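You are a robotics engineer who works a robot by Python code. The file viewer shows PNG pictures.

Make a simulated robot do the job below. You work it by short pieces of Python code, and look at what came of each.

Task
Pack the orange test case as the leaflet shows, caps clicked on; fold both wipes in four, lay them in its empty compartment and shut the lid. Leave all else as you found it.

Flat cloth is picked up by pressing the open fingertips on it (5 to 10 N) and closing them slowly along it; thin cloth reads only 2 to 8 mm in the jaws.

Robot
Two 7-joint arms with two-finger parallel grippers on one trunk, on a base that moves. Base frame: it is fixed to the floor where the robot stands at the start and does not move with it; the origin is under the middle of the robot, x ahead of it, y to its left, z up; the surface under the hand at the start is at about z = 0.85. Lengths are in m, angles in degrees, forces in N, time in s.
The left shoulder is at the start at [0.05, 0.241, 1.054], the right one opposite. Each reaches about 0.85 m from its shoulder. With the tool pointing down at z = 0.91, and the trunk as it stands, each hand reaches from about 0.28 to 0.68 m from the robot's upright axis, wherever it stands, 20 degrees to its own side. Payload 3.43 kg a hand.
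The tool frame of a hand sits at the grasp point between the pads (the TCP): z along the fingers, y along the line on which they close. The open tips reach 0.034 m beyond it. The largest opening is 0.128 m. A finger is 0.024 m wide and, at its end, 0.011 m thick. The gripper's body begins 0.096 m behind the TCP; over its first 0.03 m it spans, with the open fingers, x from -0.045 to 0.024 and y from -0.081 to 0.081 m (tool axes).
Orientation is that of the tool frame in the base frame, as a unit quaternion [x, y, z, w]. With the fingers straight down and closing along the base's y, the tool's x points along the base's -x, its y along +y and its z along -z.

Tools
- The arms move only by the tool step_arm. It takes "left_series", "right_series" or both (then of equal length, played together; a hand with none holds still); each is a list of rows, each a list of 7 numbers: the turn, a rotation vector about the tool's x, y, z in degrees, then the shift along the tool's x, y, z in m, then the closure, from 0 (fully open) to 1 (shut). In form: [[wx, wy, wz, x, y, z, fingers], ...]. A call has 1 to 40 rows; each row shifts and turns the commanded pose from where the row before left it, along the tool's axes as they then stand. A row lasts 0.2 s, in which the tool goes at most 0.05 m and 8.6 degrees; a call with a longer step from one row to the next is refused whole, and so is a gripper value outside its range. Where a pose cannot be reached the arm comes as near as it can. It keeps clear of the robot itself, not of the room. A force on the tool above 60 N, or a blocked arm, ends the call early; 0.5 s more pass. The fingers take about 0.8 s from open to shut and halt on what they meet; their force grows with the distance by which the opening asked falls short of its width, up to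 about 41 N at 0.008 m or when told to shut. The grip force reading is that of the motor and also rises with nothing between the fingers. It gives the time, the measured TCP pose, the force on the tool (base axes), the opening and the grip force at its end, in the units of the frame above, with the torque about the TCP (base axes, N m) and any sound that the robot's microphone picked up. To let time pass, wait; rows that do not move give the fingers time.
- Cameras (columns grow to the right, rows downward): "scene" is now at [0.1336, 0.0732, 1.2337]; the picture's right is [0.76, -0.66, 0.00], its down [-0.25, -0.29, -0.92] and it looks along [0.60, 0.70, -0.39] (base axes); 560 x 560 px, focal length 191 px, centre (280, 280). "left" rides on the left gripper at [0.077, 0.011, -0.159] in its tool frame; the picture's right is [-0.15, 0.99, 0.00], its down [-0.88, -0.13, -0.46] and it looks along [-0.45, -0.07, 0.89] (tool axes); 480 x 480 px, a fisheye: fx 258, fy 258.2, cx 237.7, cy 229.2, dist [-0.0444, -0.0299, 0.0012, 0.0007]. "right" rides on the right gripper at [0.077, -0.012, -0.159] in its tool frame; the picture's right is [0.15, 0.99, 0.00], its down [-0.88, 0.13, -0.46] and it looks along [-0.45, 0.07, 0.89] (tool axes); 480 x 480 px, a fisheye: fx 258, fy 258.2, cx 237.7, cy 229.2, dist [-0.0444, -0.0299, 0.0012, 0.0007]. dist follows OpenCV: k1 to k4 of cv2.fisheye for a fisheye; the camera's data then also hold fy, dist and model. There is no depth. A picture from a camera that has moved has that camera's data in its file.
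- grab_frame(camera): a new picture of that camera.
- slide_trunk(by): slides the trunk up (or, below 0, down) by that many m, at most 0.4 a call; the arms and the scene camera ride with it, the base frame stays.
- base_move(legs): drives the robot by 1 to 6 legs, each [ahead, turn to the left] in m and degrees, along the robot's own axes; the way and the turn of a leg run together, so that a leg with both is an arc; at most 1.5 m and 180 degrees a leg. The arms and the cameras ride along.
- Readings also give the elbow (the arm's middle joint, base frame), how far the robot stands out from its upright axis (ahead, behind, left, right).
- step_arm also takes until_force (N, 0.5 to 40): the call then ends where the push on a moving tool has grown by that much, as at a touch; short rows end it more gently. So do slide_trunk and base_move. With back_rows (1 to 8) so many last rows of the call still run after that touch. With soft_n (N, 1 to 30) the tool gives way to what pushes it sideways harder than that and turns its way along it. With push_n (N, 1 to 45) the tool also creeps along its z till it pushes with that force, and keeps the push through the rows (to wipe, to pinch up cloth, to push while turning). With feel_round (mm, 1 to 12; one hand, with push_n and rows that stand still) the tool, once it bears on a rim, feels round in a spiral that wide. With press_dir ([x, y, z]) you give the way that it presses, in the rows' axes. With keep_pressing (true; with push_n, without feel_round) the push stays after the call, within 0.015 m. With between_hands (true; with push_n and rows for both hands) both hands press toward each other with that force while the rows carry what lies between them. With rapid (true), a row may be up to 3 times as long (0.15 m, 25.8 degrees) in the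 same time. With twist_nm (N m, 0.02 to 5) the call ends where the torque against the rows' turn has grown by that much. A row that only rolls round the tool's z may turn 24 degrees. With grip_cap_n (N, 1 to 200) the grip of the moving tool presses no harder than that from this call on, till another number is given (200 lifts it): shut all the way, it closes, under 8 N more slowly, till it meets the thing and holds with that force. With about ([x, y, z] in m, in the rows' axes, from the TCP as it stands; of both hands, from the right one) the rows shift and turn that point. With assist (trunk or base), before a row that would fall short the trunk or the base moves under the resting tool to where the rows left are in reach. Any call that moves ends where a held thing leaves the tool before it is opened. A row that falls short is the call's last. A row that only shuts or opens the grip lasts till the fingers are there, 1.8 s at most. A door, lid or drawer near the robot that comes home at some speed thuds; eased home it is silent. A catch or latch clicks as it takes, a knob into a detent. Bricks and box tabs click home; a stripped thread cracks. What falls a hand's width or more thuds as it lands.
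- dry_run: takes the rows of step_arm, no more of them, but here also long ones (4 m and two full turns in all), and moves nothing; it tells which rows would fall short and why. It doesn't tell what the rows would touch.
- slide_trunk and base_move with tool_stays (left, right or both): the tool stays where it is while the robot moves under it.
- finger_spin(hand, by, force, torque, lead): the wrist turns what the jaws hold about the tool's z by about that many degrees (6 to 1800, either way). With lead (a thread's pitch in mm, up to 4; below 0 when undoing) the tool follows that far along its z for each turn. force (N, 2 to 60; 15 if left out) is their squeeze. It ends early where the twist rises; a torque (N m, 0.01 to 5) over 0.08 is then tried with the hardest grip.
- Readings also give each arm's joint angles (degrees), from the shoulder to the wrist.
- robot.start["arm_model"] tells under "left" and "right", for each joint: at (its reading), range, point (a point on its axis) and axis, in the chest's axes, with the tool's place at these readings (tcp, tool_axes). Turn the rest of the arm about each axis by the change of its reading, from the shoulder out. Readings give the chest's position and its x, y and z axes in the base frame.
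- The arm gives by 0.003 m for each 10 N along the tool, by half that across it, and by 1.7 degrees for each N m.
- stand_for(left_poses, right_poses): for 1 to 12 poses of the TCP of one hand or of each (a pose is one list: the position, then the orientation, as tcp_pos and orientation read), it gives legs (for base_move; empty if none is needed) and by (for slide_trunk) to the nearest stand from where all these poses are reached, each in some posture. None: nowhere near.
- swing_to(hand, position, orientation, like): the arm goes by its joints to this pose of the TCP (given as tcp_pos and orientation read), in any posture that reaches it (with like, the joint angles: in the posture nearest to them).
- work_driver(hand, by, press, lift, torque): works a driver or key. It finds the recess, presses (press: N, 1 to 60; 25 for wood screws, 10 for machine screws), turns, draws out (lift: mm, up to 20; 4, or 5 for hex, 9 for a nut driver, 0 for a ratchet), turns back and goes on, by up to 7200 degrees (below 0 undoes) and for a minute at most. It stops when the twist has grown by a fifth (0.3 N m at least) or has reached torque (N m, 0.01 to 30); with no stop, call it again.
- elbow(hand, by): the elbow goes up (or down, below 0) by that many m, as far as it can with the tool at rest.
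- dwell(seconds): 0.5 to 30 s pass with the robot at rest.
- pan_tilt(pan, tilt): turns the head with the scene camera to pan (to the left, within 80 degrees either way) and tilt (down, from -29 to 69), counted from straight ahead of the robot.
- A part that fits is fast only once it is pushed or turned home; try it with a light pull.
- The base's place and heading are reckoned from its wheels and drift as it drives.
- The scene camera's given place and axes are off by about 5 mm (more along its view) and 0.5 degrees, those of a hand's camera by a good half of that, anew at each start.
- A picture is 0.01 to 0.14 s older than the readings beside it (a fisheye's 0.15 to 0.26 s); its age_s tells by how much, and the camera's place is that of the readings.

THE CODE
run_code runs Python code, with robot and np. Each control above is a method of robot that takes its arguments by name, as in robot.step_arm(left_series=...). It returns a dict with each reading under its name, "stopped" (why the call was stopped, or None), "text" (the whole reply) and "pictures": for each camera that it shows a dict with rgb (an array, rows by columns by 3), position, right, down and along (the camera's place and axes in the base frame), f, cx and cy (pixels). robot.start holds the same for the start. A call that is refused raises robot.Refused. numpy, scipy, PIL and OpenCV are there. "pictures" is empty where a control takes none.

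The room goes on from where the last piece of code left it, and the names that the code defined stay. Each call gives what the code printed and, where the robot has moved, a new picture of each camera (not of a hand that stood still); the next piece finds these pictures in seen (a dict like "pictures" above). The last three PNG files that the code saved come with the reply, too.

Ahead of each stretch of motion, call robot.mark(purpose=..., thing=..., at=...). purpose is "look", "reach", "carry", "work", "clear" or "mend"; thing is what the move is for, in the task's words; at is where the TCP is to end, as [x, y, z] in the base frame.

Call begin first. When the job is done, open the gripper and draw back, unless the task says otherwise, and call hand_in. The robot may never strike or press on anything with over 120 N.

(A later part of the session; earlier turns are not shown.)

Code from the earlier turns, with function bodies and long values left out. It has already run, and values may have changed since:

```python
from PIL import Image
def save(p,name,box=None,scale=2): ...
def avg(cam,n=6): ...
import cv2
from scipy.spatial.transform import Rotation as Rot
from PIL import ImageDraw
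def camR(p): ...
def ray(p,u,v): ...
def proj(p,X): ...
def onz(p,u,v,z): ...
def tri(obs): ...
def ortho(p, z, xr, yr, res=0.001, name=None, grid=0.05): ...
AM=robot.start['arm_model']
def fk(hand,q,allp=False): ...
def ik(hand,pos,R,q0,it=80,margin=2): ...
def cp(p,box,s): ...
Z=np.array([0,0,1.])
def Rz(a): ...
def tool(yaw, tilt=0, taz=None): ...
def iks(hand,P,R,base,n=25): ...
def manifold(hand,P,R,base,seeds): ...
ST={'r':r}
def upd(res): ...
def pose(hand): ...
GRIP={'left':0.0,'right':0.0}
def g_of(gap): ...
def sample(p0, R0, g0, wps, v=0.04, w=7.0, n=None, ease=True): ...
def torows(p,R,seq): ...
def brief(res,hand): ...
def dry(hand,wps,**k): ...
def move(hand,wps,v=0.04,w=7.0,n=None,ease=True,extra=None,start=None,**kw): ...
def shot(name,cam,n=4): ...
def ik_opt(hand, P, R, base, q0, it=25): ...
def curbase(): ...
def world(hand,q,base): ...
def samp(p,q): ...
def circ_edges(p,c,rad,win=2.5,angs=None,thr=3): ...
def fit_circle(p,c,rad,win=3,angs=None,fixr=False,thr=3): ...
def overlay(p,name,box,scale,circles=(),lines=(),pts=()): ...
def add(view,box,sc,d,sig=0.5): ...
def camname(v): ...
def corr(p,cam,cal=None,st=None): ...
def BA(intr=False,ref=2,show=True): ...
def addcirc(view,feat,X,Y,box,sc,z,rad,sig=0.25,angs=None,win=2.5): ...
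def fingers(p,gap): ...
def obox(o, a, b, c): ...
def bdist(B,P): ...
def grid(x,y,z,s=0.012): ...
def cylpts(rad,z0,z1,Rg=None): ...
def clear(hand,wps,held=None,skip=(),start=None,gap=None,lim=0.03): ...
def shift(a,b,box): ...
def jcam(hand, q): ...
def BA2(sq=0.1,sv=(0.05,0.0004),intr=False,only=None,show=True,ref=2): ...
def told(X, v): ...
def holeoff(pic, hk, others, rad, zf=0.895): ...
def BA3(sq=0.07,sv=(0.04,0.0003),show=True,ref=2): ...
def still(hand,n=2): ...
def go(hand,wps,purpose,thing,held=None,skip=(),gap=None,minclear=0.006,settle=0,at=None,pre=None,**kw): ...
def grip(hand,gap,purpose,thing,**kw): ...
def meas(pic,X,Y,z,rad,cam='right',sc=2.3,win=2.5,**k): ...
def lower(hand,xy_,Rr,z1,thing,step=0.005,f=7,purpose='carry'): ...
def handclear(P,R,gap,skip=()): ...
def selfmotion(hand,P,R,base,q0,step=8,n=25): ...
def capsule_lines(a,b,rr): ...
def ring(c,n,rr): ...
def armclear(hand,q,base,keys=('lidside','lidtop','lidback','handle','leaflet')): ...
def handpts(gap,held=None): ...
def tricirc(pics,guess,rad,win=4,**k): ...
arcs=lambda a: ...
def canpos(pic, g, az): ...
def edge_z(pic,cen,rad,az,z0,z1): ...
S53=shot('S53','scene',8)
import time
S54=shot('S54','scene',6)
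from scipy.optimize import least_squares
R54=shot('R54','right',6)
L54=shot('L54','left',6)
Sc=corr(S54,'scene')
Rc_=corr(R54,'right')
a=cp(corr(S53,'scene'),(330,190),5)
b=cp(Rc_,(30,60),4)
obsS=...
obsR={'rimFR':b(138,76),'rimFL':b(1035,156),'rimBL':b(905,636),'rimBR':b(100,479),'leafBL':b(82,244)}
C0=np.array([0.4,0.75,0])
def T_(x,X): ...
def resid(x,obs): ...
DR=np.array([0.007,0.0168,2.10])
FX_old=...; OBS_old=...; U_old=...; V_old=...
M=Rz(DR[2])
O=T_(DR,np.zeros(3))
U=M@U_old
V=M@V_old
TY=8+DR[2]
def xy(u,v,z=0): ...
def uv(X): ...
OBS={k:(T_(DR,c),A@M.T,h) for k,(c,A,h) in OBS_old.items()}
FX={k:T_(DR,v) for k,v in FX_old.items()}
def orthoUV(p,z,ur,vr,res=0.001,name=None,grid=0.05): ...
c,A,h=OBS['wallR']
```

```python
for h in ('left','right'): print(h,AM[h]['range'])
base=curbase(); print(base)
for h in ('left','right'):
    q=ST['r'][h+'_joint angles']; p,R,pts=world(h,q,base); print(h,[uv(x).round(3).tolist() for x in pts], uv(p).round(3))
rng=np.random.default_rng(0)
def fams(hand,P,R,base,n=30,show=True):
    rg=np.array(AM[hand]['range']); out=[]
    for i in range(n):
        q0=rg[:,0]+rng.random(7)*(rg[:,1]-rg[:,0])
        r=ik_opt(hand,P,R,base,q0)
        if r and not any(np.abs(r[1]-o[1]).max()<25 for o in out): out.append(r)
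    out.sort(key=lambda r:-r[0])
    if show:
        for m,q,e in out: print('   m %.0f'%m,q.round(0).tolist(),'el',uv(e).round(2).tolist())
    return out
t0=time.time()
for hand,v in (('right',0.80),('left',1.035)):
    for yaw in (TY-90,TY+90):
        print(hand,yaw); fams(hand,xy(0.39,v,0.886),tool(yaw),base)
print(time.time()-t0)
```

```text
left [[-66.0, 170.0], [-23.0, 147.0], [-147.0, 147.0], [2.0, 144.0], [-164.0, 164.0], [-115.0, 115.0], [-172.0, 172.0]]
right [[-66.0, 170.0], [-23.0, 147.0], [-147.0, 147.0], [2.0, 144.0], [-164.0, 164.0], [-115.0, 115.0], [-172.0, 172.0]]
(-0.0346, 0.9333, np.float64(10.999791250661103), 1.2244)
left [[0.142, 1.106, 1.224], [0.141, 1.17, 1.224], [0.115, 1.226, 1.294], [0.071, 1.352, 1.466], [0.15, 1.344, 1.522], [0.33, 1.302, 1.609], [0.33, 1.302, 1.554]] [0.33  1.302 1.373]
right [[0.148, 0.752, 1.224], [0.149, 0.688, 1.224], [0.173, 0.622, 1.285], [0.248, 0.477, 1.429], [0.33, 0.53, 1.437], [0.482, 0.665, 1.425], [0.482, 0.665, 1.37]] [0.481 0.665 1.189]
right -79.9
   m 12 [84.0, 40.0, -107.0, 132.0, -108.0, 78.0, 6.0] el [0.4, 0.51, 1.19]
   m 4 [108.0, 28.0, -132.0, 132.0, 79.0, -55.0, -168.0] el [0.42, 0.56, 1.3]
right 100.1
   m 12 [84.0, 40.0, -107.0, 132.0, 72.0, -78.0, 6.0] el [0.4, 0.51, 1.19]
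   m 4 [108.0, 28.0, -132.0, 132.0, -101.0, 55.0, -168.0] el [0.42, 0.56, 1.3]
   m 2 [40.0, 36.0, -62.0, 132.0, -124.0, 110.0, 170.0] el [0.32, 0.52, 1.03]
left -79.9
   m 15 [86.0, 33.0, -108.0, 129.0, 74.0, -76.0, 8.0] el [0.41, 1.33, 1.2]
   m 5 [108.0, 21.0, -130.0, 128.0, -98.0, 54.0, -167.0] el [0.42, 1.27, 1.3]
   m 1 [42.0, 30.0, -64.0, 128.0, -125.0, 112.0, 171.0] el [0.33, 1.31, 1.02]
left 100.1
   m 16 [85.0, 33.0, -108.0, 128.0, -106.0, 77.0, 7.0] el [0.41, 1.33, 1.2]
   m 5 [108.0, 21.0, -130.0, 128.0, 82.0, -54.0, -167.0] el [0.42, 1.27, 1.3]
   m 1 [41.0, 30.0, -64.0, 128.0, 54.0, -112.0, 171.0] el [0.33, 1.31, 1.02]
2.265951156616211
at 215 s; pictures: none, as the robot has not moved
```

```python
KEYS=('lidside','lidsideL','lidtop','lidback','handle','leaflet','wall')
def jpath(hand,q0,q1,base,n=11):
    q0=np.array(q0,float);q1=np.array(q1,float); p0=world(hand,q0,base)[0]; p1=world(hand,q1,base)[0]
    for t in np.linspace(0,1,n):
        q=q0+(q1-q0)*t; p,R,pts=world(hand,q,base); d=(p1-p0)/np.linalg.norm(p1-p0); off=np.linalg.norm((p-p0)-d*np.clip((p-p0)@d,0,np.linalg.norm(p1-p0)))
        W=p+np.vstack(list(handpts(0.05).values()))@R.T
        hc=min((bdist(B,W).min(),k) for k,B in OBS.items())
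        print('%.1f'%t,uv(p).round(3).tolist(),'z',R[:,2].round(2).tolist(),'off %.2f'%off,'el',uv(pts[3]).round(2).tolist(),armclear(hand,q,base,KEYS),'hand %.3f %s'%hc)
for hand,v,yaw,like in (('right',0.795,TY+90,[84,40,-107,132,72,-78,6]),('left',1.04,TY-90,[86,33,-108,129,74,-76,8])):
    for z in (0.96,):
        r=ik_opt(hand,xy(0.40,v,z),tool(yaw),base,like); print(hand,r[0],r[1].round(0))
        jpath(hand,ST['r'][hand+'_joint angles'],r[1],base)
```

```text
right 9.83531335974493 [ 100.   41. -107.  134.   88.  -77.    3.]
0.0 [0.481, 0.665, 1.189] z [-0.0, 0.0, -1.0] off 0.00 el [0.25, 0.48, 1.43] (0.27, 'wristcyl', 'lidtop') hand 0.131 lidtop
0.1 [0.473, 0.597, 1.178] z [0.04, 0.05, -1.0] off 0.07 el [0.2, 0.44, 1.4] (0.267, 'wristcyl', 'handle') hand 0.138 lidtop
0.2 [0.458, 0.557, 1.148] z [0.05, 0.13, -0.99] off 0.12 el [0.16, 0.41, 1.36] (0.254, 'wristcyl', 'lidtop') hand 0.151 lidtop
0.3 [0.448, 0.55, 1.107] z [0.04, 0.23, -0.97] off 0.14 el [0.15, 0.39, 1.31] (0.227, 'wristcyl', 'lidtop') hand 0.141 div
0.4 [0.445, 0.574, 1.066] z [0.01, 0.33, -0.95] off 0.14 el [0.16, 0.38, 1.26] (0.194, 'wristcyl', 'lidtop') hand 0.104 div
0.5 [0.447, 0.621, 1.033] z [-0.05, 0.39, -0.92] off 0.12 el [0.18, 0.38, 1.22] (0.162, 'wristcyl', 'lidtop') hand 0.093 wallF
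0.6 [0.445, 0.68, 1.011] z [-0.1, 0.42, -0.9] off 0.08 el [0.22, 0.39, 1.19] (0.139, 'wristcyl', 'lidtop') hand 0.058 wallL
0.7 [0.437, 0.737, 0.998] z [-0.15, 0.39, -0.91] off 0.04 el [0.27, 0.41, 1.18] (0.13, 'wristcyl', 'lidtop') hand 0.020 wallL
0.8 [0.422, 0.781, 0.987] z [-0.16, 0.3, -0.94] off 0.01 el [0.32, 0.43, 1.19] (0.137, 'wristcyl', 'lidtop') hand 0.040 wallL
0.9 [0.407, 0.802, 0.974] z [-0.11, 0.17, -0.98] off 0.01 el [0.36, 0.46, 1.22] (0.158, 'wristcyl', 'lidsideL') hand 0.060 wallL
1.0 [0.4, 0.795, 0.96] z [0.0, -0.0, -1.0] off 0.00 el [0.39, 0.5, 1.26] (0.19, 'wristcyl', 'lidsideL') hand 0.055 wallL
left 13.344024729262145 [ 101.   34. -107.  131.   90.  -76.    4.]
0.0 [0.33, 1.302, 1.373] z [0.0, -0.0, -1.0] off 0.00 el [0.07, 1.35, 1.47] (0.62, 'upper', 'lidsideL') hand 0.638 lidsideL
0.1 [0.379, 1.277, 1.352] z [0.31, -0.41, -0.86] off 0.04 el [0.06, 1.4, 1.42] (0.62, 'upper', 'lidsideL') hand 0.587 lidsideL
0.2 [0.429, 1.254, 1.369] z [0.53, -0.7, -0.49] off 0.10 el [0.06, 1.44, 1.36] (0.62, 'upper', 'lidsideL') hand 0.567 lidsideL
0.3 [0.481, 1.25, 1.398] z [0.64, -0.76, -0.05] off 0.16 el [0.08, 1.46, 1.31] (0.62, 'upper', 'lidsideL') hand 0.534 wall
0.4 [0.54, 1.255, 1.407] z [0.71, -0.65, 0.27] off 0.22 el [0.12, 1.48, 1.26] (0.62, 'upper', 'lidsideL') hand 0.469 wall
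0.5 [0.605, 1.239, 1.377] z [0.8, -0.49, 0.35] off 0.27 el [0.16, 1.48, 1.23] (0.587, 'fore', 'wall') hand 0.405 wall
0.6 [0.654, 1.178, 1.309] z [0.88, -0.43, 0.2] off 0.31 el [0.22, 1.47, 1.2] (0.554, 'wristcyl', 'wall') hand 0.359 wall
0.7 [0.657, 1.082, 1.215] z [0.86, -0.49, -0.12] off 0.31 el [0.27, 1.45, 1.2] (0.493, 'wristcyl', 'lidsideL') hand 0.325 lidsideL
0.8 [0.598, 0.998, 1.11] z [0.66, -0.55, -0.51] off 0.24 el [0.33, 1.42, 1.21] (0.428, 'wristcyl', 'lidsideL') hand 0.240 lidsideL
0.9 [0.497, 0.977, 1.014] z [0.33, -0.41, -0.85] off 0.13 el [0.37, 1.38, 1.23] (0.374, 'wristcyl', 'lidsideL') hand 0.231 lidsideL
1.0 [0.4, 1.04, 0.96] z [0.0, -0.0, -1.0] off 0.00 el [0.4, 1.33, 1.27] (0.345, 'wristcyl', 'lidsideL') hand 0.294 wallL
at 215 s; pictures: none, as the robot has not moved
```

```python
for hand,P,yaw,like in (('right',xy(0.40,0.81,1.0),TY+90,[84,40,-107,132,72,-78,6]),('left',xy(0.40,1.04,0.98),TY+90,[85,33,-108,128,-106,77,7])):
    r=ik_opt(hand,P,tool(yaw),base,like); print(hand,r[0],r[1].round(0))
    jpath(hand,ST['r'][hand+'_joint angles'],r[1],base)
# by rows instead?
for hand,P in (('right',xy(0.40,0.80,0.95)),('left',xy(0.40,1.04,0.95))):
    dry(hand,[(P,tool(TY+90))])
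```

```text
right 10.881473773985562 [ 109.   38. -107.  133.   98.  -77.    3.]
0.0 [0.481, 0.665, 1.189] z [-0.0, 0.0, -1.0] off 0.00 el [0.25, 0.48, 1.43] (0.27, 'wristcyl', 'lidtop') hand 0.131 lidtop
0.1 [0.472, 0.6, 1.183] z [0.04, 0.07, -1.0] off 0.07 el [0.2, 0.44, 1.4] (0.272, 'wristcyl', 'handle') hand 0.138 lidtop
0.2 [0.459, 0.565, 1.158] z [0.06, 0.18, -0.98] off 0.11 el [0.16, 0.41, 1.36] (0.263, 'wristcyl', 'lidtop') hand 0.150 lidtop
0.3 [0.451, 0.563, 1.122] z [0.06, 0.3, -0.95] off 0.13 el [0.15, 0.39, 1.31] (0.236, 'wristcyl', 'lidtop') hand 0.148 lidtop
0.4 [0.451, 0.592, 1.088] z [0.02, 0.41, -0.91] off 0.12 el [0.16, 0.38, 1.26] (0.203, 'wristcyl', 'lidtop') hand 0.131 lidtop
0.5 [0.454, 0.644, 1.063] z [-0.04, 0.48, -0.87] off 0.09 el [0.19, 0.38, 1.21] (0.17, 'wristcyl', 'lidtop') hand 0.115 lidtop
0.6 [0.452, 0.706, 1.049] z [-0.11, 0.51, -0.86] off 0.06 el [0.23, 0.39, 1.19] (0.147, 'wristcyl', 'lidtop') hand 0.076 wallL
0.7 [0.441, 0.764, 1.041] z [-0.17, 0.46, -0.87] off 0.02 el [0.29, 0.41, 1.19] (0.14, 'wristcyl', 'lidtop') hand 0.066 wallL
0.8 [0.422, 0.807, 1.031] z [-0.18, 0.35, -0.92] off 0.02 el [0.34, 0.44, 1.21] (0.15, 'wristcyl', 'lidtop') hand 0.087 wallL
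0.9 [0.405, 0.823, 1.016] z [-0.13, 0.19, -0.97] off 0.02 el [0.38, 0.48, 1.25] (0.174, 'wristcyl', 'lidsideL') hand 0.095 wallL
1.0 [0.4, 0.81, 1.0] z [0.0, 0.0, -1.0] off 0.00 el [0.4, 0.52, 1.3] (0.206, 'wristcyl', 'lidsideL') hand 0.078 wallL
left 13.135111392046241 [ 105.   34. -107.  131.  -86.   76.    4.]
0.0 [0.33, 1.302, 1.373] z [0.0, -0.0, -1.0] off 0.00 el [0.07, 1.35, 1.47] (0.62, 'upper', 'lidsideL') hand 0.638 lidsideL
0.1 [0.333, 1.353, 1.323] z [0.07, -0.13, -0.99] off 0.07 el [0.06, 1.4, 1.42] (0.62, 'upper', 'lidsideL') hand 0.664 wall
0.2 [0.346, 1.376, 1.26] z [0.11, -0.25, -0.96] off 0.12 el [0.06, 1.44, 1.36] (0.62, 'upper', 'lidsideL') hand 0.641 wall
0.3 [0.371, 1.369, 1.196] z [0.11, -0.35, -0.93] off 0.16 el [0.08, 1.46, 1.31] (0.62, 'upper', 'lidsideL') hand 0.611 wall
0.4 [0.4, 1.333, 1.14] z [0.09, -0.42, -0.9] off 0.16 el [0.11, 1.48, 1.26] (0.62, 'upper', 'lidsideL') hand 0.578 wall
0.5 [0.427, 1.277, 1.097] z [0.04, -0.46, -0.89] off 0.15 el [0.16, 1.48, 1.23] (0.581, 'wristcyl', 'wall') hand 0.534 wallL
0.6 [0.443, 1.21, 1.066] z [-0.02, -0.45, -0.89] off 0.12 el [0.22, 1.47, 1.21] (0.549, 'wristcyl', 'wall') hand 0.463 wallL
0.7 [0.446, 1.144, 1.044] z [-0.06, -0.39, -0.92] off 0.08 el [0.28, 1.45, 1.21] (0.503, 'wristcyl', 'lidsideL') hand 0.396 wallL
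0.8 [0.435, 1.088, 1.024] z [-0.07, -0.29, -0.95] off 0.05 el [0.33, 1.42, 1.22] (0.433, 'fore', 'lidsideL') hand 0.339 lidsideL
0.9 [0.417, 1.052, 1.003] z [-0.06, -0.16, -0.99] off 0.02 el [0.37, 1.38, 1.25] (0.377, 'wristcyl', 'lidsideL') hand 0.297 lidsideL
1.0 [0.4, 1.04, 0.98] z [0.0, -0.0, -1.0] off 0.00 el [0.4, 1.33, 1.29] (0.347, 'wristcyl', 'lidsideL') hand 0.282 lidsideL
14 rows: every row is in reach
14 rows: left hand would fall short: row 13, 14 (row 13: joint 1, 2 at its end (1 is at the shoulder); short by 0.006 m and 1.0 degrees; another posture of the arm reaches the last pose; with assist the robot looks for a place from which the rows are in reach)
at 215 s; pictures: scene
```

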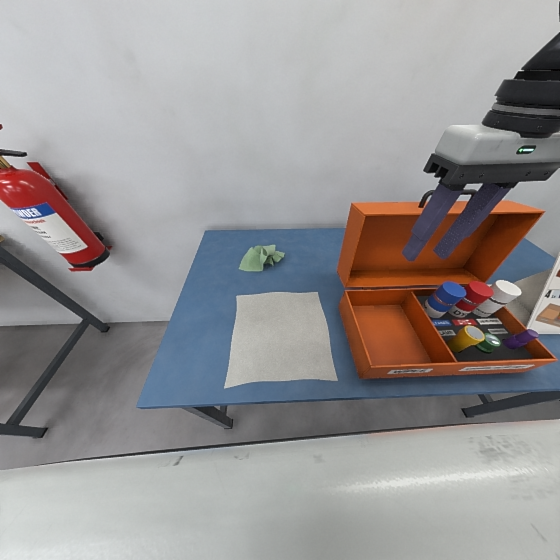

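```python
QA={'right':np.array([95,40,-107,132,85,-78,4.]),'left':np.array([95,34,-107,130,-95,76,4.])}
for hand,v in (('right',0.85),('left',1.10)):
    print(hand)
    for u,z,tl in ((0.39,0.886,0),(0.45,1.05,0),(0.45,1.17,0),(0.5,1.17,0),(0.6,1.17,0),(0.5,1.17,25),(0.5,1.25,30),(0.6,1.03,0),(0.63,0.89,0),(0.63,0.89,-20),(0.72,0.89,0),(0.78,0.89,0),(0.78,0.89,20),(0.88,0.9,30)):
        r=ik_opt(hand,xy(u,v,z),tool(TY+90,tl,TY),base,QA[hand])
        print('  ',u,z,tl, None if r is None else (round(r[0]),r[1].round(0).tolist(),uv(r[2]).round(2).tolist(),armclear(hand,r[1],base,KEYS)))
```

```text
right
   0.39 0.886 0 (17, [85.0, 28.0, -108.0, 127.0, 74.0, -77.0, 12.0], [0.43, 0.56, 1.2], (0.152, 'elbow', 'lidtop'))
   0.45 1.05 0 (26, [116.0, 29.0, -105.0, 118.0, 109.0, -78.0, -5.0], [0.41, 0.56, 1.34], (0.207, 'wristcyl', 'lidsideL'))
   0.45 1.17 0 (28, [132.0, 28.0, -103.0, 109.0, 127.0, -87.0, -14.0], [0.36, 0.56, 1.41], (0.289, 'wristcyl', 'lidsideL'))
   0.5 1.17 0 (28, [131.0, 25.0, -107.0, 99.0, 127.0, -87.0, -22.0], [0.37, 0.58, 1.41], (0.267, 'wristcyl', 'lidsideL'))
   0.6 1.17 0 (25, [125.0, 16.0, -112.0, 74.0, 125.0, -90.0, -38.0], [0.4, 0.62, 1.39], (0.238, 'fore', 'lidsideL'))
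   0.5 1.17 25 (24, [133.0, 30.0, -101.0, 120.0, 103.0, -81.0, -2.0], [0.36, 0.55, 1.41], (0.307, 'elbow', 'lidtop'))
   0.5 1.25 30 (28, [140.0, 30.0, -96.0, 114.0, 107.0, -87.0, -6.0], [0.33, 0.55, 1.44], (0.343, 'elbow', 'lidtop'))
   0.6 1.03 0 (34, [108.0, 20.0, -108.0, 84.0, 108.0, -81.0, -30.0], [0.44, 0.6, 1.31], (0.122, 'fore', 'lidsideL'))
   0.63 0.89 0 (39, [86.0, 17.0, -103.0, 72.0, 91.0, -76.0, -34.0], [0.45, 0.62, 1.2], (0.04, 'fore', 'lidsideL'))
   0.63 0.89 -20 (23, [84.0, 1.0, -108.0, 34.0, 113.0, -92.0, -58.0], [0.46, 0.71, 1.19], (0.034, 'fore', 'lidsideL'))
   0.72 0.89 0 (22, [81.0, -1.0, -95.0, 28.0, 90.0, -80.0, -60.0], [0.45, 0.72, 1.18], (0.037, 'fore', 'lidsideL'))
   0.78 0.89 0 None
   0.78 0.89 20 (28, [79.0, 5.0, -91.0, 41.0, 71.0, -65.0, -48.0], [0.45, 0.68, 1.16], (0.028, 'fore', 'lidsideL'))
   0.88 0.9 30 None
left
   0.39 0.886 0 (11, [82.0, 48.0, -106.0, 133.0, -109.0, 78.0, -3.0], [0.36, 1.39, 1.19], (0.396, 'wristcyl', 'lidsideL'))
   0.45 1.05 0 (20, [118.0, 45.0, -108.0, 124.0, -73.0, 81.0, -17.0], [0.35, 1.38, 1.33], (0.4, 'wristcyl', 'lidsideL'))
   0.45 1.17 0 (25, [137.0, 42.0, -109.0, 114.0, -54.0, 90.0, -25.0], [0.31, 1.37, 1.4], (0.452, 'fore', 'lidsideL'))
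   0.5 1.17 0 (26, [135.0, 37.0, -113.0, 104.0, -55.0, 89.0, -32.0], [0.33, 1.35, 1.4], (0.434, 'wristcyl', 'lidsideL'))
   0.6 1.17 0 (25, [128.0, 26.0, -116.0, 78.0, -56.0, 90.0, -47.0], [0.37, 1.29, 1.39], (0.409, 'wristcyl', 'lidsideL'))
   0.5 1.17 25 (18, [133.0, 47.0, -102.0, 126.0, -80.0, 83.0, -13.0], [0.31, 1.39, 1.37], (0.462, 'fore', 'lidsideL'))
   0.5 1.25 30 (24, [141.0, 46.0, -98.0, 120.0, -74.0, 89.0, -18.0], [0.29, 1.38, 1.4], (0.506, 'wristcyl', 'lidsideL'))
   0.6 1.03 0 (33, [108.0, 32.0, -109.0, 88.0, -74.0, 82.0, -38.0], [0.4, 1.32, 1.3], (0.348, 'wristcyl', 'lidsideL'))
   0.63 0.89 0 (40, [87.0, 28.0, -103.0, 77.0, -89.0, 75.0, -42.0], [0.42, 1.3, 1.2], (0.327, 'wristcyl', 'lidsideL'))
   0.63 0.89 -20 (25, [86.0, 11.0, -112.0, 41.0, -65.0, 90.0, -64.0], [0.45, 1.22, 1.2], (0.308, 'wristcyl', 'wall'))
   0.72 0.89 0 (33, [83.0, 10.0, -100.0, 37.0, -85.0, 78.0, -64.0], [0.45, 1.21, 1.19], (0.298, 'wristcyl', 'wall'))
   0.78 0.89 0 None
   0.78 0.89 20 (39, [79.0, 16.0, -92.0, 48.0, -106.0, 63.0, -54.0], [0.44, 1.24, 1.17], (0.317, 'wristcyl', 'wall'))
   0.88 0.9 30 None
at 215 s; pictures: none, as the robot has not moved
```

```python
def swing(hand,P,R,like,purpose,thing):
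    r=ik_opt(hand,P,R,curbase(),like)
    robot.mark(purpose=purpose,thing=thing,at=[float(x) for x in P])
    res=upd(robot.swing_to(hand=hand,position=[float(x) for x in P],orientation=[float(x) for x in Rot.from_matrix(R).as_quat()],like=[float(x) for x in r[1]]))
    brief(res,hand); return res
RU=tool(TY+90)
swing('right',xy(0.40,0.80,1.0),RU,QA['right'],'reach','white wipe')
swing('left',xy(0.40,1.038,1.0),RU,QA['left'],'reach','white wipe')
R55=shot('R55','right',6); L55=shot('L55','left',6); S55=shot('S55','scene',4)
save(R55,'r55.png',None,2); save(L55,'l55.png',None,2)
```

```text
right t 219.7 pos [0.2886, 0.8601, 0.9995] uv [0.4003 0.7996 0.9995] F [1.3, 0.4, -1.2] T [-0.29, 0.26, -0.05] gap 0.0486 gf 0.1 
   q [107.4, 40.5, -105.3, 133.8, 97.2, -78.2, 1.5] el [0.33, 0.568, 1.294] chest [-0.0346, 0.9333, 1.2254] stopped None
left t 226.1 pos [0.2466, 1.0945, 0.9998] uv [0.4    1.0378 0.9998] F [0.5, 0.2, -0.6] T [0.01, 0.09, -0.21] gap 0.1282 gf 0.0 
   q [106.1, 34.3, -103.3, 130.8, -82.6, 78.3, 3.1] el [0.191, 1.385, 1.294] chest [-0.0347, 0.9334, 1.2241] stopped None
at 226 s; pictures: scene, right, left, r55.png, l55.png
```

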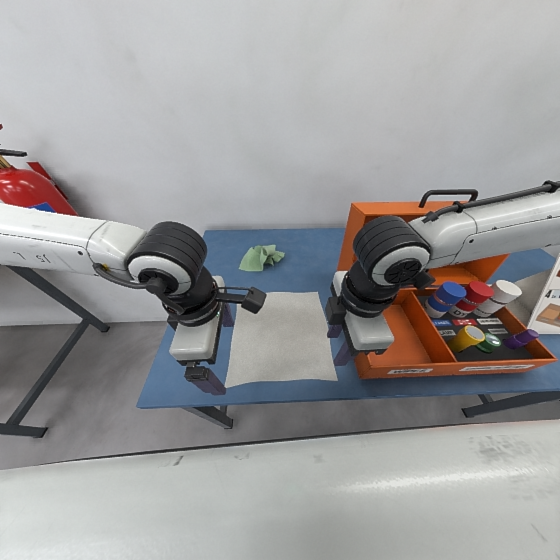

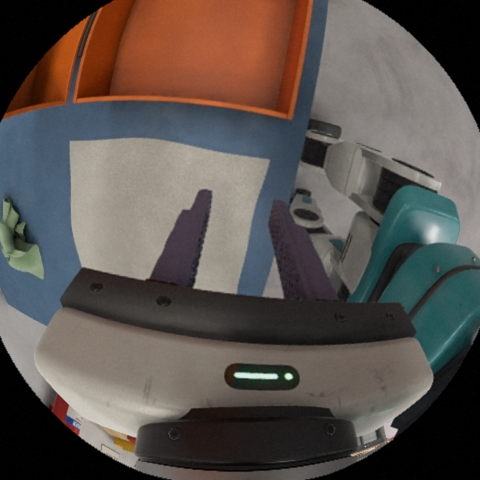

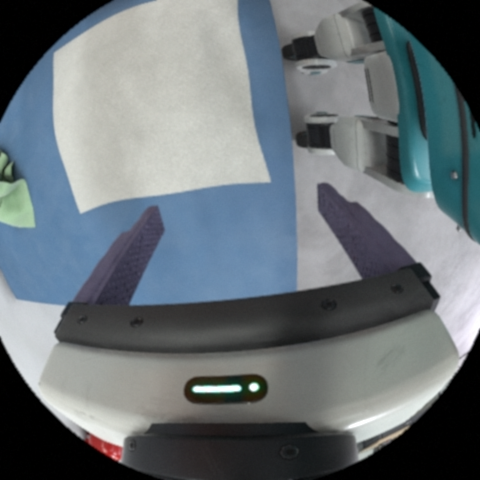

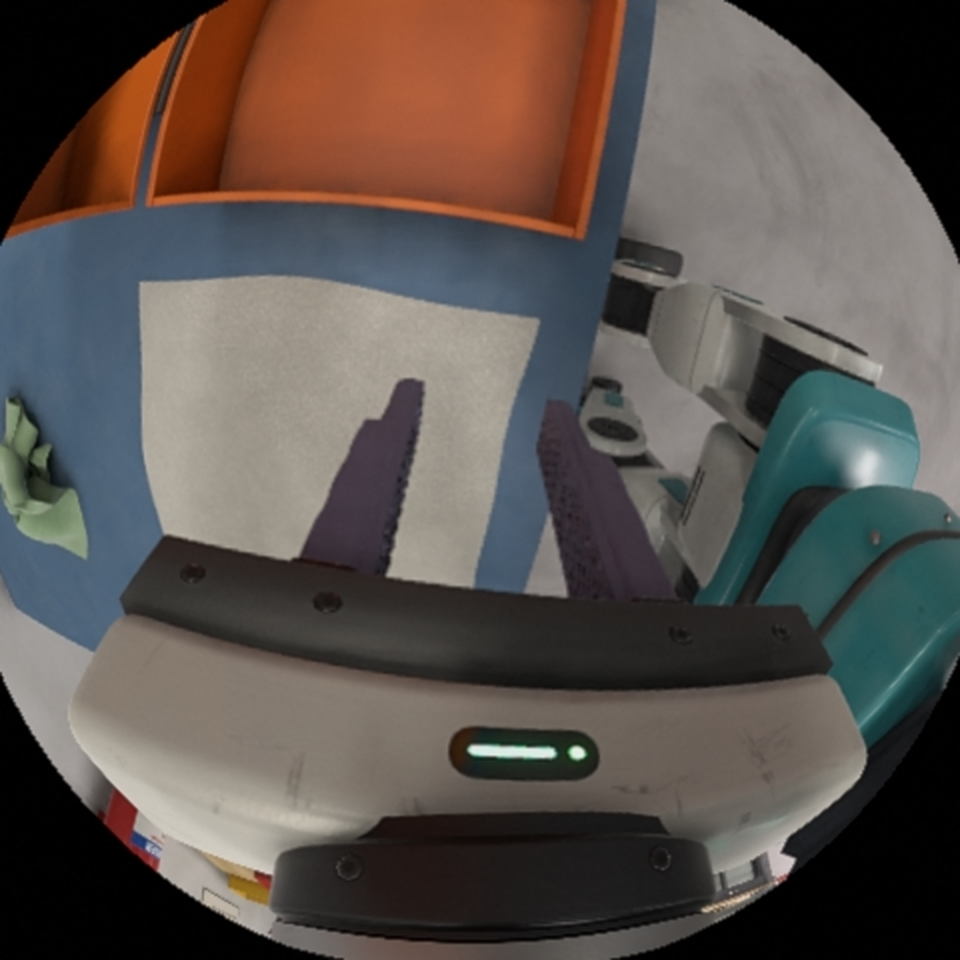

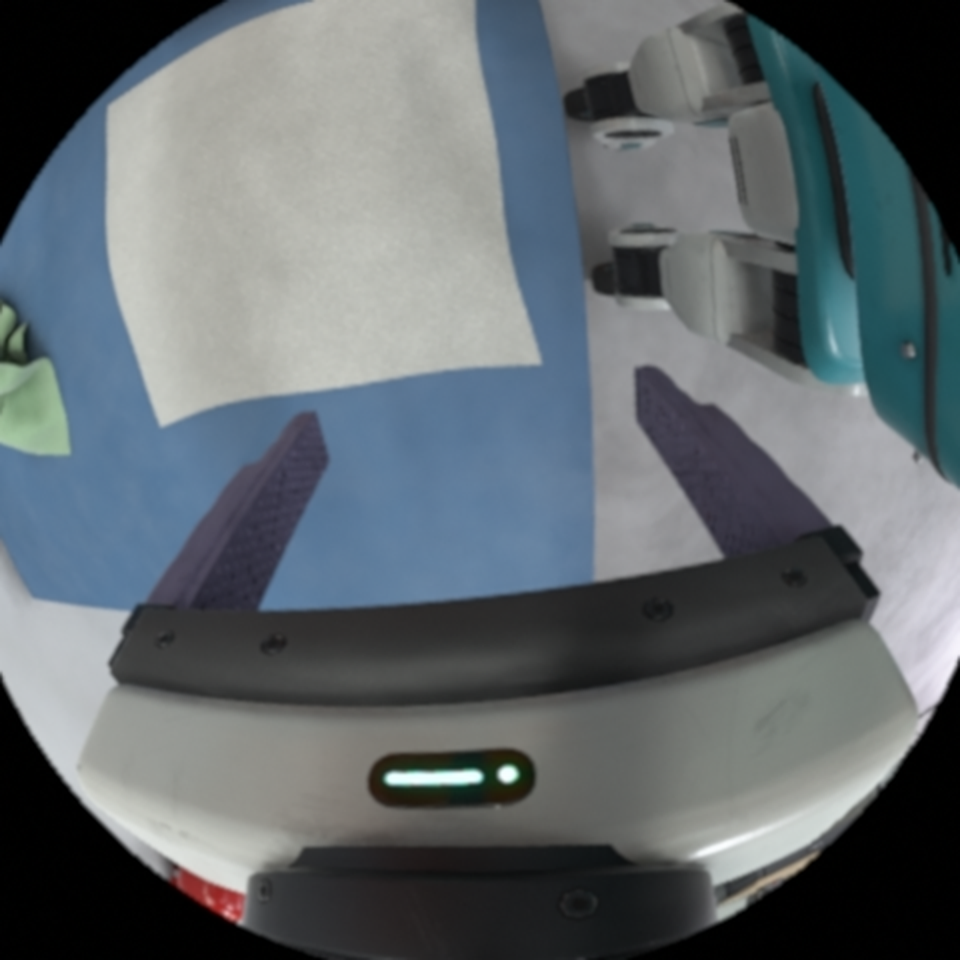

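```python
Rc=corr(R55,'right'); Lc=corr(L55,'left'); Sc=corr(S54,'scene'); R4=corr(R54,'right'); L4=corr(L54,'left')
r=cp(Rc,(0,0),2); l=cp(Lc,(0,0),2); s=cp(Sc,(0,0),2); r4=cp(R4,(0,0),2); l4=cp(L4,(0,0),2)
Wc={'NR':[r(539,319),s(676,762),r4(616,214),l4(156,364)],'NL':[l(541,365),s(448,777),r4(824,300),l4(306,325)],
    'FR':[r(139,282),l(106,104),s(635,584)],'FL':[l(160,428),s(473,591),r4(748,506),l4(347,500)]}
for k,o in Wc.items():
    X,e=tri(o); print(k,uv(X).round(4),e,[uv(onz(*a,0.852)).round(4).tolist()[:2] for a in o])
orthoUV(Lc,0.852,(0.33,0.68),(0.75,1.10),0.00035,'o1.png',grid=0)
orthoUV(Rc,0.852,(0.33,0.68),(0.75,1.10),0.00035,'o2.png',grid=0)
```

```text
NR [0.3655 0.7776 0.8481] [[1.0, -0.2], [-0.2, 0.1], [-0.1, 0.3], [0.0, 0.2]] [[0.3673, 0.7774], [0.3648, 0.7781], [0.3651, 0.7766], [0.3641, 0.781]]
NL [0.3632 1.0588 0.8491] [[-0.8, 0.9], [0.2, 0.6], [0.0, -0.0], [-0.1, 0.1]] [[0.3624, 1.0569], [0.3639, 1.0587], [0.3636, 1.0563], [0.3625, 1.0603]]
FR [0.6448 0.7743 0.8566] [[0.3, 0.6], [-0.4, 1.0], [0.8, 0.0]] [[0.6489, 0.7742], [0.648, 0.7697], [0.6487, 0.7755]]
FL [0.6462 1.0552 0.8533] [[-0.6, 1.2], [0.0, 0.3], [-0.3, -0.5], [-0.1, 0.2]] [[0.6451, 1.0539], [0.6486, 1.0558], [0.648, 1.0578], [0.6462, 1.0552]]
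at 226 s; pictures: o1.png, o2.png
```

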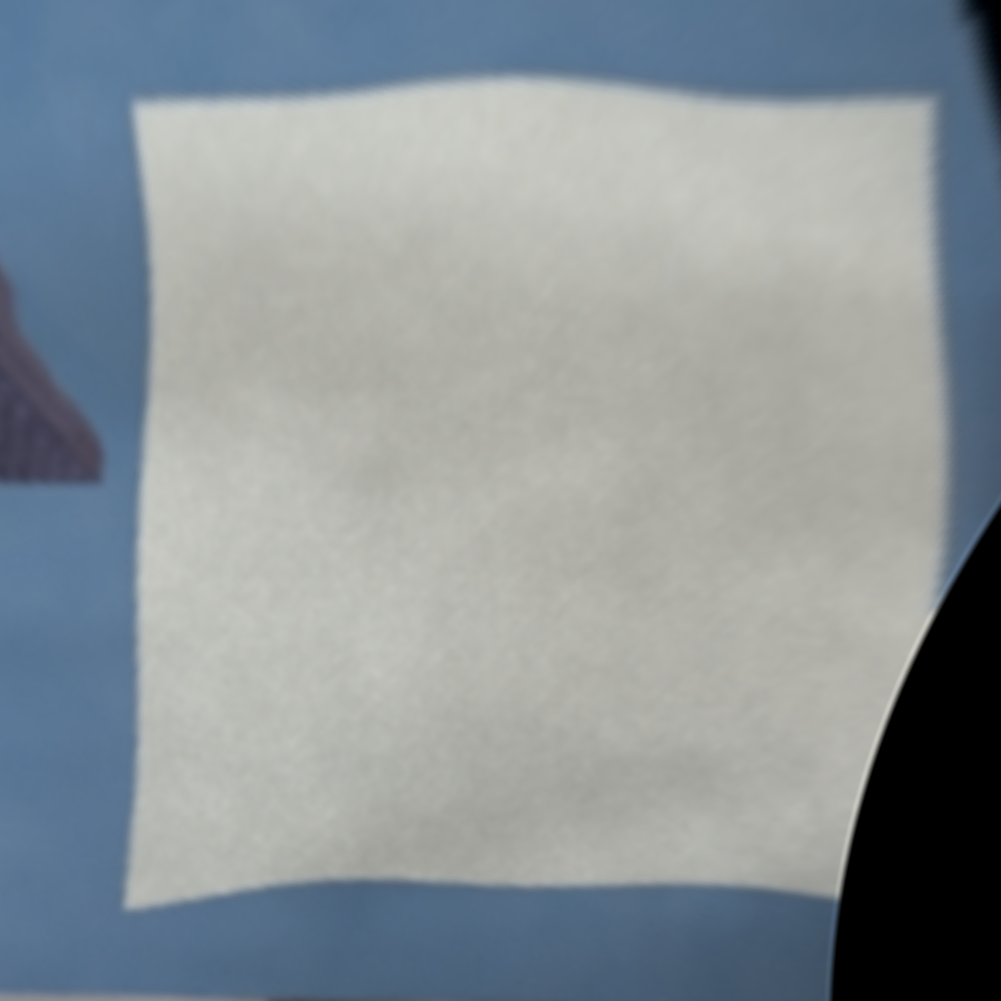

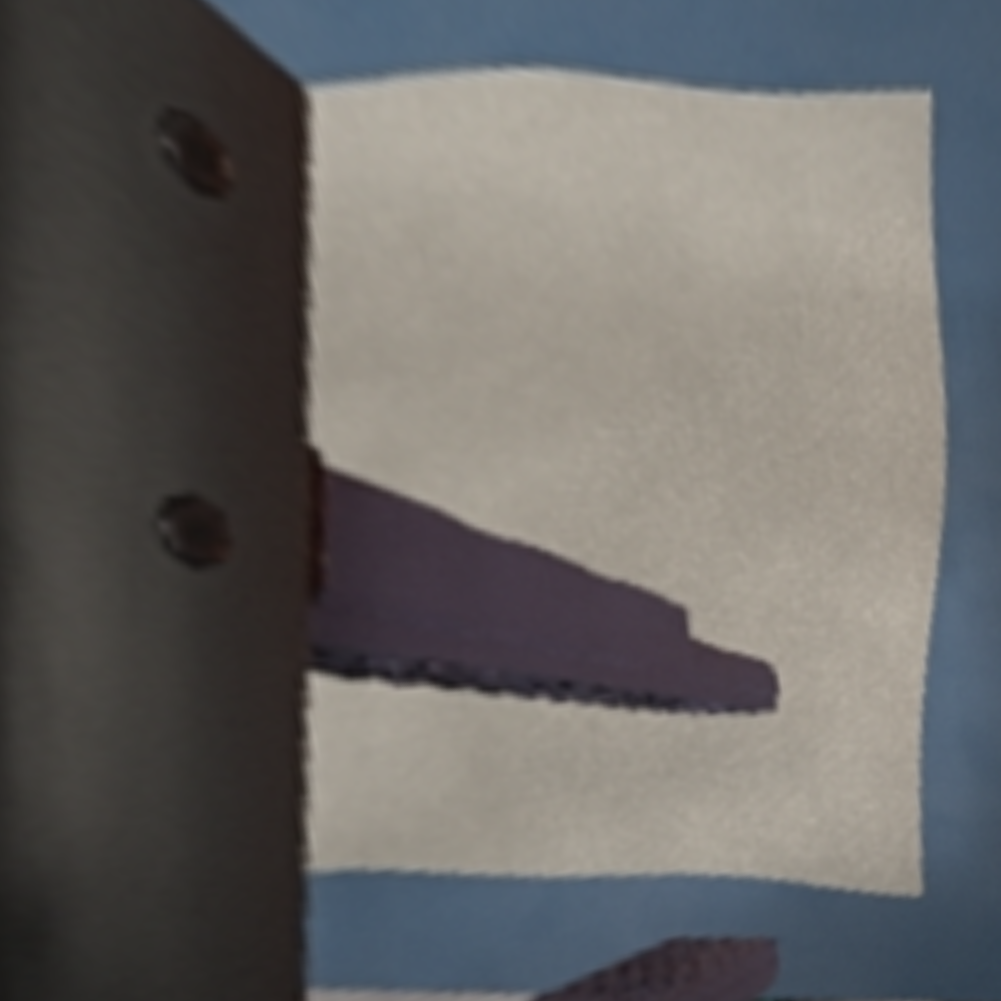

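```python
def rows2(W,v=0.04,w=7.0,settle=0):
    N=max(len(sample(*pose(h),GRIP[h],wps,v,w)[0]) for h,wps in W.items())
    out={};seqs={}
    for h,wps in W.items():
        rows,seq=sample(*pose(h),GRIP[h],wps,v,w,n=N); out[h]=rows+[[0,0,0,0,0,0,rows[-1][6]]]*settle; seqs[h]=seq
    return out,seqs
def go2(W,purpose,thing,v=0.04,w=7.0,settle=0,minclear=0.006,skip=(),at=None,**kw):
    ok=True
    for h,wps in W.items():
        b=clear(h,wps,skip=skip)
        if b and min(x[0] for x in b.values())<minclear: ok=False
    rows,seqs=rows2(W,v,w,settle)
    d=robot.dry_run(**{h+'_series':r for h,r in rows.items()})
    if not ok or 'every row' not in d['text']: print('NOT RUN',d['text']); return None
    h0='right' if 'right' in W else 'left'
    robot.mark(purpose=purpose,thing=thing,at=[float(x) for x in (W[h0][-1][0] if at is None else at)])
    res=upd(robot.step_arm(**{h+'_series':r for h,r in rows.items()},**kw))
    for h in W:
        GRIP[h]=rows[h][-1][6]; brief(res,h); print('   err mm',((pose(h)[0]-seqs[h][-1][0])*1000).round(1))
    return res
def pinch(hands,thing,gap0,f=7,step=0.005,still=3,purpose='reach',**kw):
    gs=[g_of(x) for x in np.arange(gap0-step,0.009,-step)]+[1.0]
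    rows=[[0,0,0,0,0,0,g_of(gap0)]]*still+[[0,0,0,0,0,0,g] for g in gs]+[[0,0,0,0,0,0,1.0]]
    robot.mark(purpose=purpose,thing=thing,at=pose(hands[0])[0].tolist())
    res=upd(robot.step_arm(**{h+'_series':rows for h in hands},push_n=f,**kw))
    for h in hands: GRIP[h]=1.0; brief(res,h)
    return res
GRIP['left']=0.0
g=g_of(0.04)
res=go2({'right':[(xy(0.400,0.796,0.93),RU,g),(xy(0.400,0.795,0.891),RU,g)],'left':[(xy(0.399,1.039,0.93),RU,g),(xy(0.399,1.039,0.891),RU,g)]},'reach','white wipe',v=0.03,grip_cap_n=200)
if res is not None:
    pinch(('right','left'),'white wipe',0.04)
    R56=shot('R56','right',4); L56=shot('L56','left',4); S56=shot('S56','scene',4)
    save(R56,'r.png',(120,80,360,320),4); save(L56,'l.png',(120,80,360,320),4); save(S56,'s.png',(180,260,380,420),5)
```

```text
clear: {}
clear: {}
right t 227.6 pos [0.2889, 0.8552, 0.8911] uv [0.3997 0.7948 0.8911] F [0.7, 0.4, -1.0] T [-0.18, 0.24, 0.17] gap 0.0396 gf 0.0 
   q [94.6, 38.1, -116.7, 131.0, 76.6, -69.9, 5.3] el [0.344, 0.581, 1.235] chest [-0.0346, 0.9334, 1.2237] stopped None
   >> left joints allow a turn about the tool's z of: [180.0, -170.0]
   >> right joints allow a turn about the tool's z of: [170.0, -180.0]
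   err mm [-0.2 -0.3  0.1]
left t 227.6 pos [0.2448, 1.0956, 0.8912] uv [0.3985 1.0392 0.8912] F [1.6, 0.2, 0.2] T [0.09, 0.3, -0.12] gap 0.0403 gf 0.1 
   q [93.9, 31.0, -114.9, 127.7, -101.8, 70.2, 7.4] el [0.211, 1.374, 1.234] chest [-0.0346, 0.9334, 1.2237] stopped None
   >> left joints allow a turn about the tool's z of: [180.0, -170.0]
   >> right joints allow a turn about the tool's z of: [170.0, -180.0]
   err mm [-0.6  0.1  0.2]
right t 236.2 pos [0.2888, 0.8559, 0.8853] uv [0.3997 0.7955 0.8853] F [2.3, 0.4, 8.4] T [-0.08, 0.67, 0.08] gap 0.0022 gf 12.4 
   q [93.5, 38.2, -117.0, 130.8, 74.9, -69.4, 5.8] el [0.344, 0.58, 1.23] chest [-0.0355, 0.9332, 1.2237] stopped None
   >> left joints allow a turn about the tool's z of: [180.0, -170.0]
   >> right joints allow a turn about the tool's z of: [170.0, -180.0]
left t 236.2 pos [0.2445, 1.0954, 0.8856] uv [0.3981 1.039  0.8856] F [1.8, 0.0, 5.0] T [-0.11, 0.27, -0.12] gap 0.0022 gf 13.5 
   q [92.8, 31.2, -115.1, 127.1, -102.6, 69.7, 6.6] el [0.21, 1.375, 1.229] chest [-0.0355, 0.9332, 1.2237] stopped None
   >> left joints allow a turn about the tool's z of: [180.0, -170.0]
   >> right joints allow a turn about the tool's z of: [170.0, -180.0]
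at 236 s; pictures: scene, right, left, r.png, l.png, s.png
```

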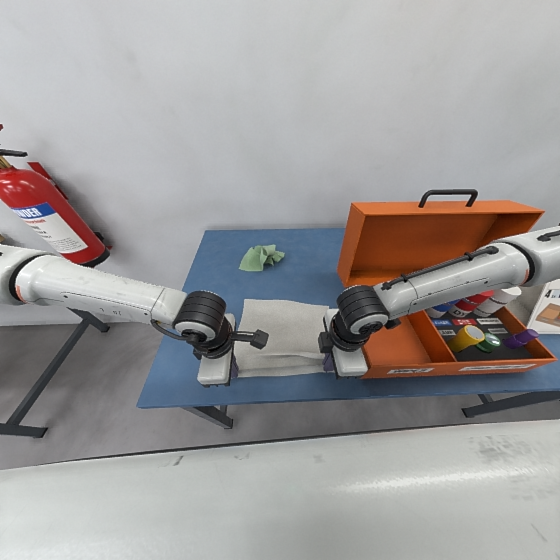

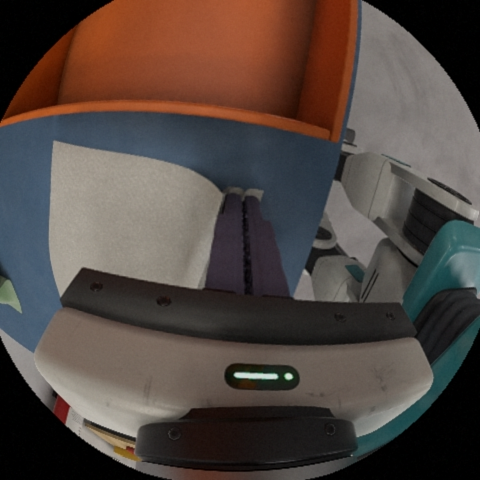

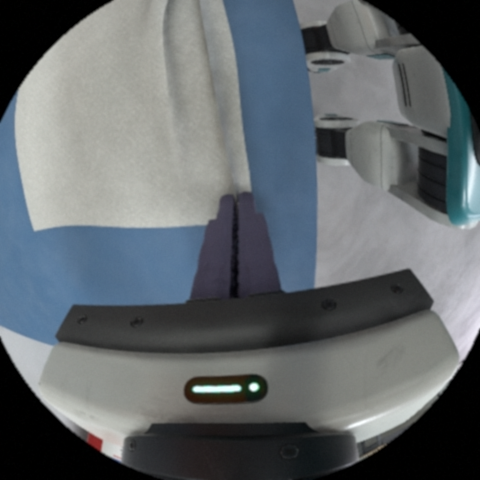

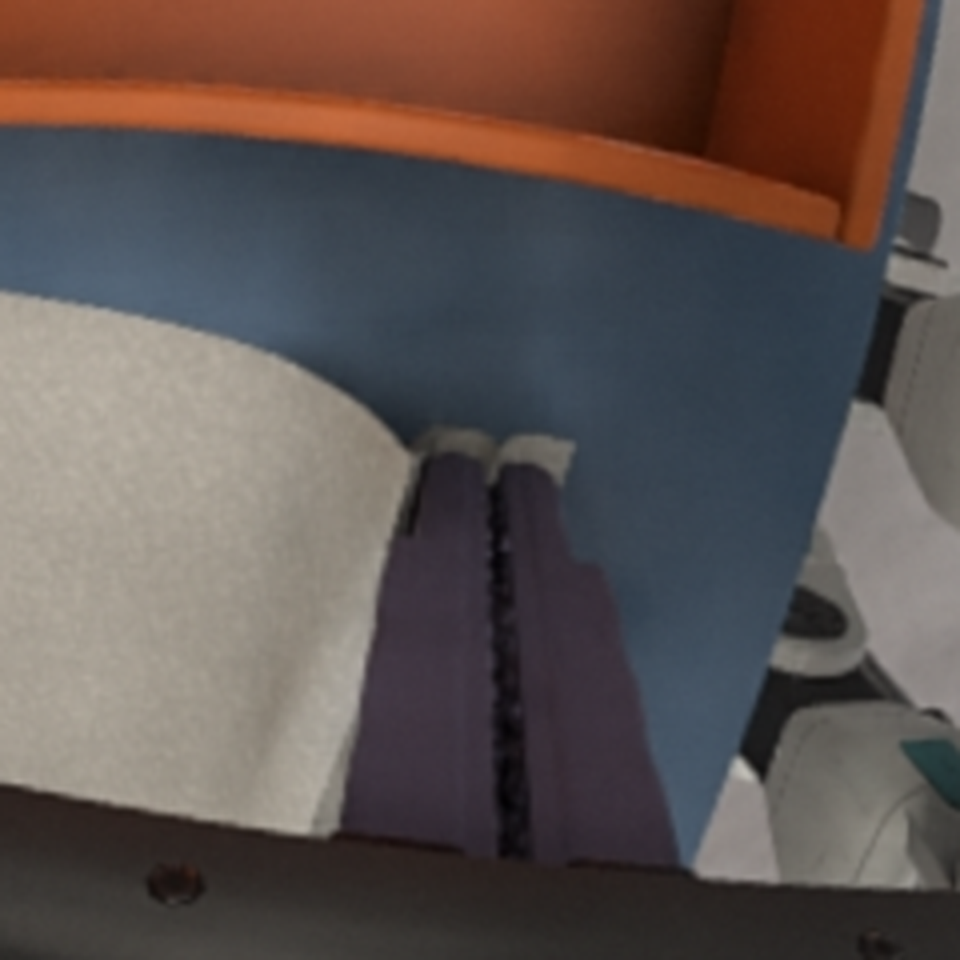

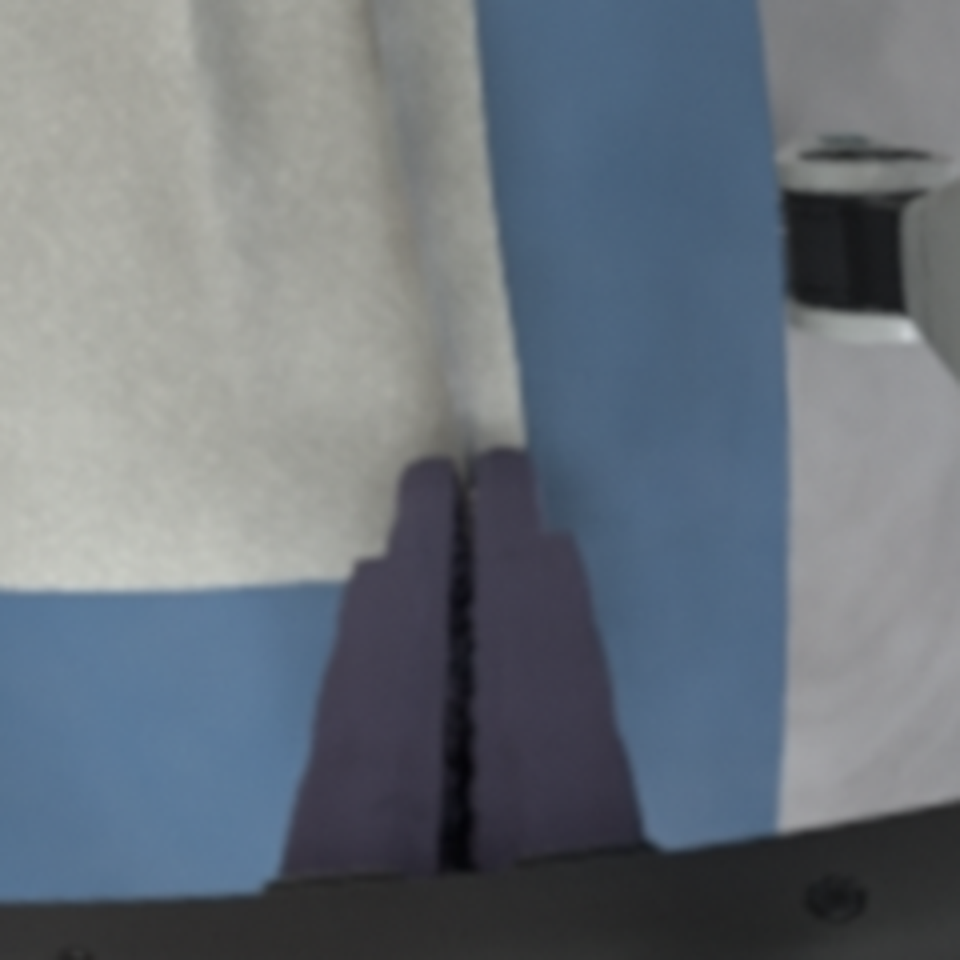

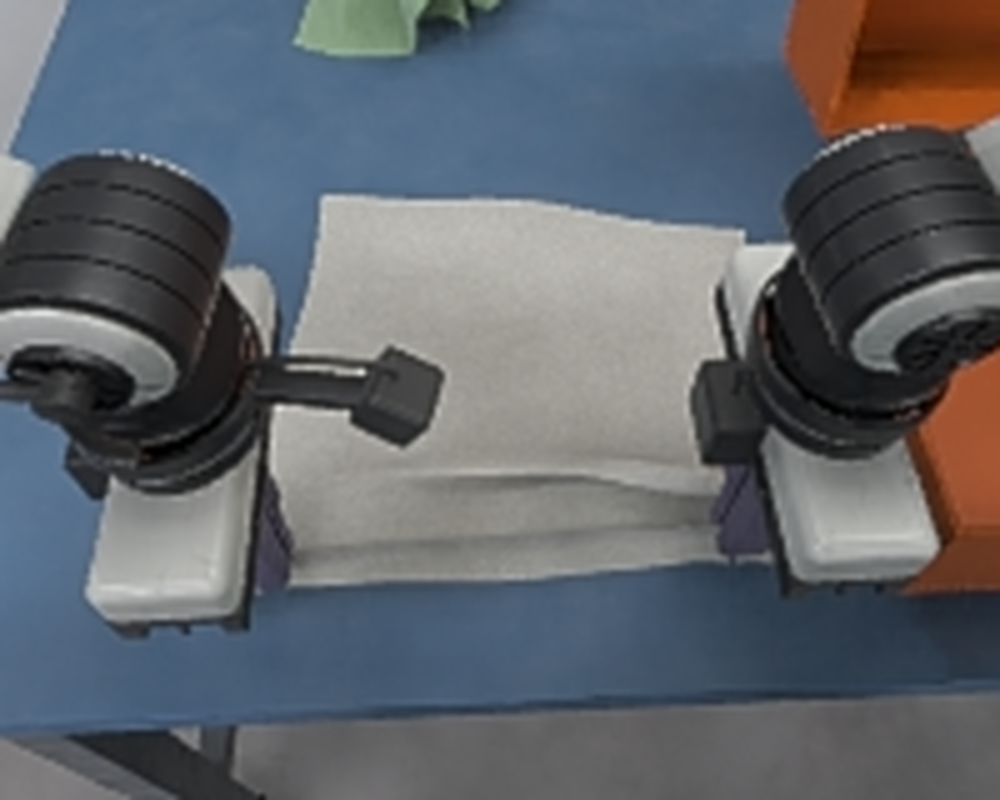

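```python
ZT=0.850+0.034
def both(pts,vr,vl,R=None,g=None):
    R=RU if R is None else R
    return {'right':[(xy(u,vr+dv,ZT+h),R,g) for u,dv,h in pts],'left':[(xy(u,vl+dv,ZT+h),R,g) for u,dv,h in pts]}
res=go2(both([(0.405,0.0,0.03),(0.42,0.01,0.14),(0.41,0.03,0.255)],0.7945,1.0395),'work','white wipe',v=0.03,settle=4)
R57=shot('R57','right',4); L57=shot('L57','left',4); S57=shot('S57','scene',4)
save(S57,'s.png',(130,140,430,440),3); save(R57,'r.png',None,2); save(L57,'l.png',None,2)
```

```text
clear: {}
clear: {}
right t 239.1 pos [0.2947, 0.8866, 1.1353] uv [0.4109 0.8247 1.1353] F [0.4, 0.7, -3.1] T [-0.08, 0.29, -0.07] gap 0.0022 gf 12.3 
   q [120.7, 35.8, -91.8, 122.0, 119.8, -90.7, -2.9] el [0.314, 0.587, 1.358] chest [-0.0346, 0.9333, 1.2245] stopped None
   >> left joints allow a turn about the tool's z of: [170.0, -210.0]
   >> right joints allow a turn about the tool's z of: [210.0, -180.0]
   err mm [ 0.9  0.3 -3.7]
left t 239.1 pos [0.2517, 1.1265, 1.1361] uv [0.4107 1.0684 1.1361] F [0.2, -0.2, -0.6] T [-0.12, 0.11, -0.13] gap 0.0022 gf 14.1 
   q [120.3, 40.9, -91.7, 123.4, -60.7, 92.7, -8.0] el [0.142, 1.405, 1.349] chest [-0.0346, 0.9333, 1.2245] stopped None
   >> left joints allow a turn about the tool's z of: [170.0, -210.0]
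   >> right joints allow a turn about the tool's z of: [210.0, -180.0]
   err mm [ 0.9 -1.  -2.9]
at 241 s; pictures: scene, right, left, s.png, r.png, l.png
```

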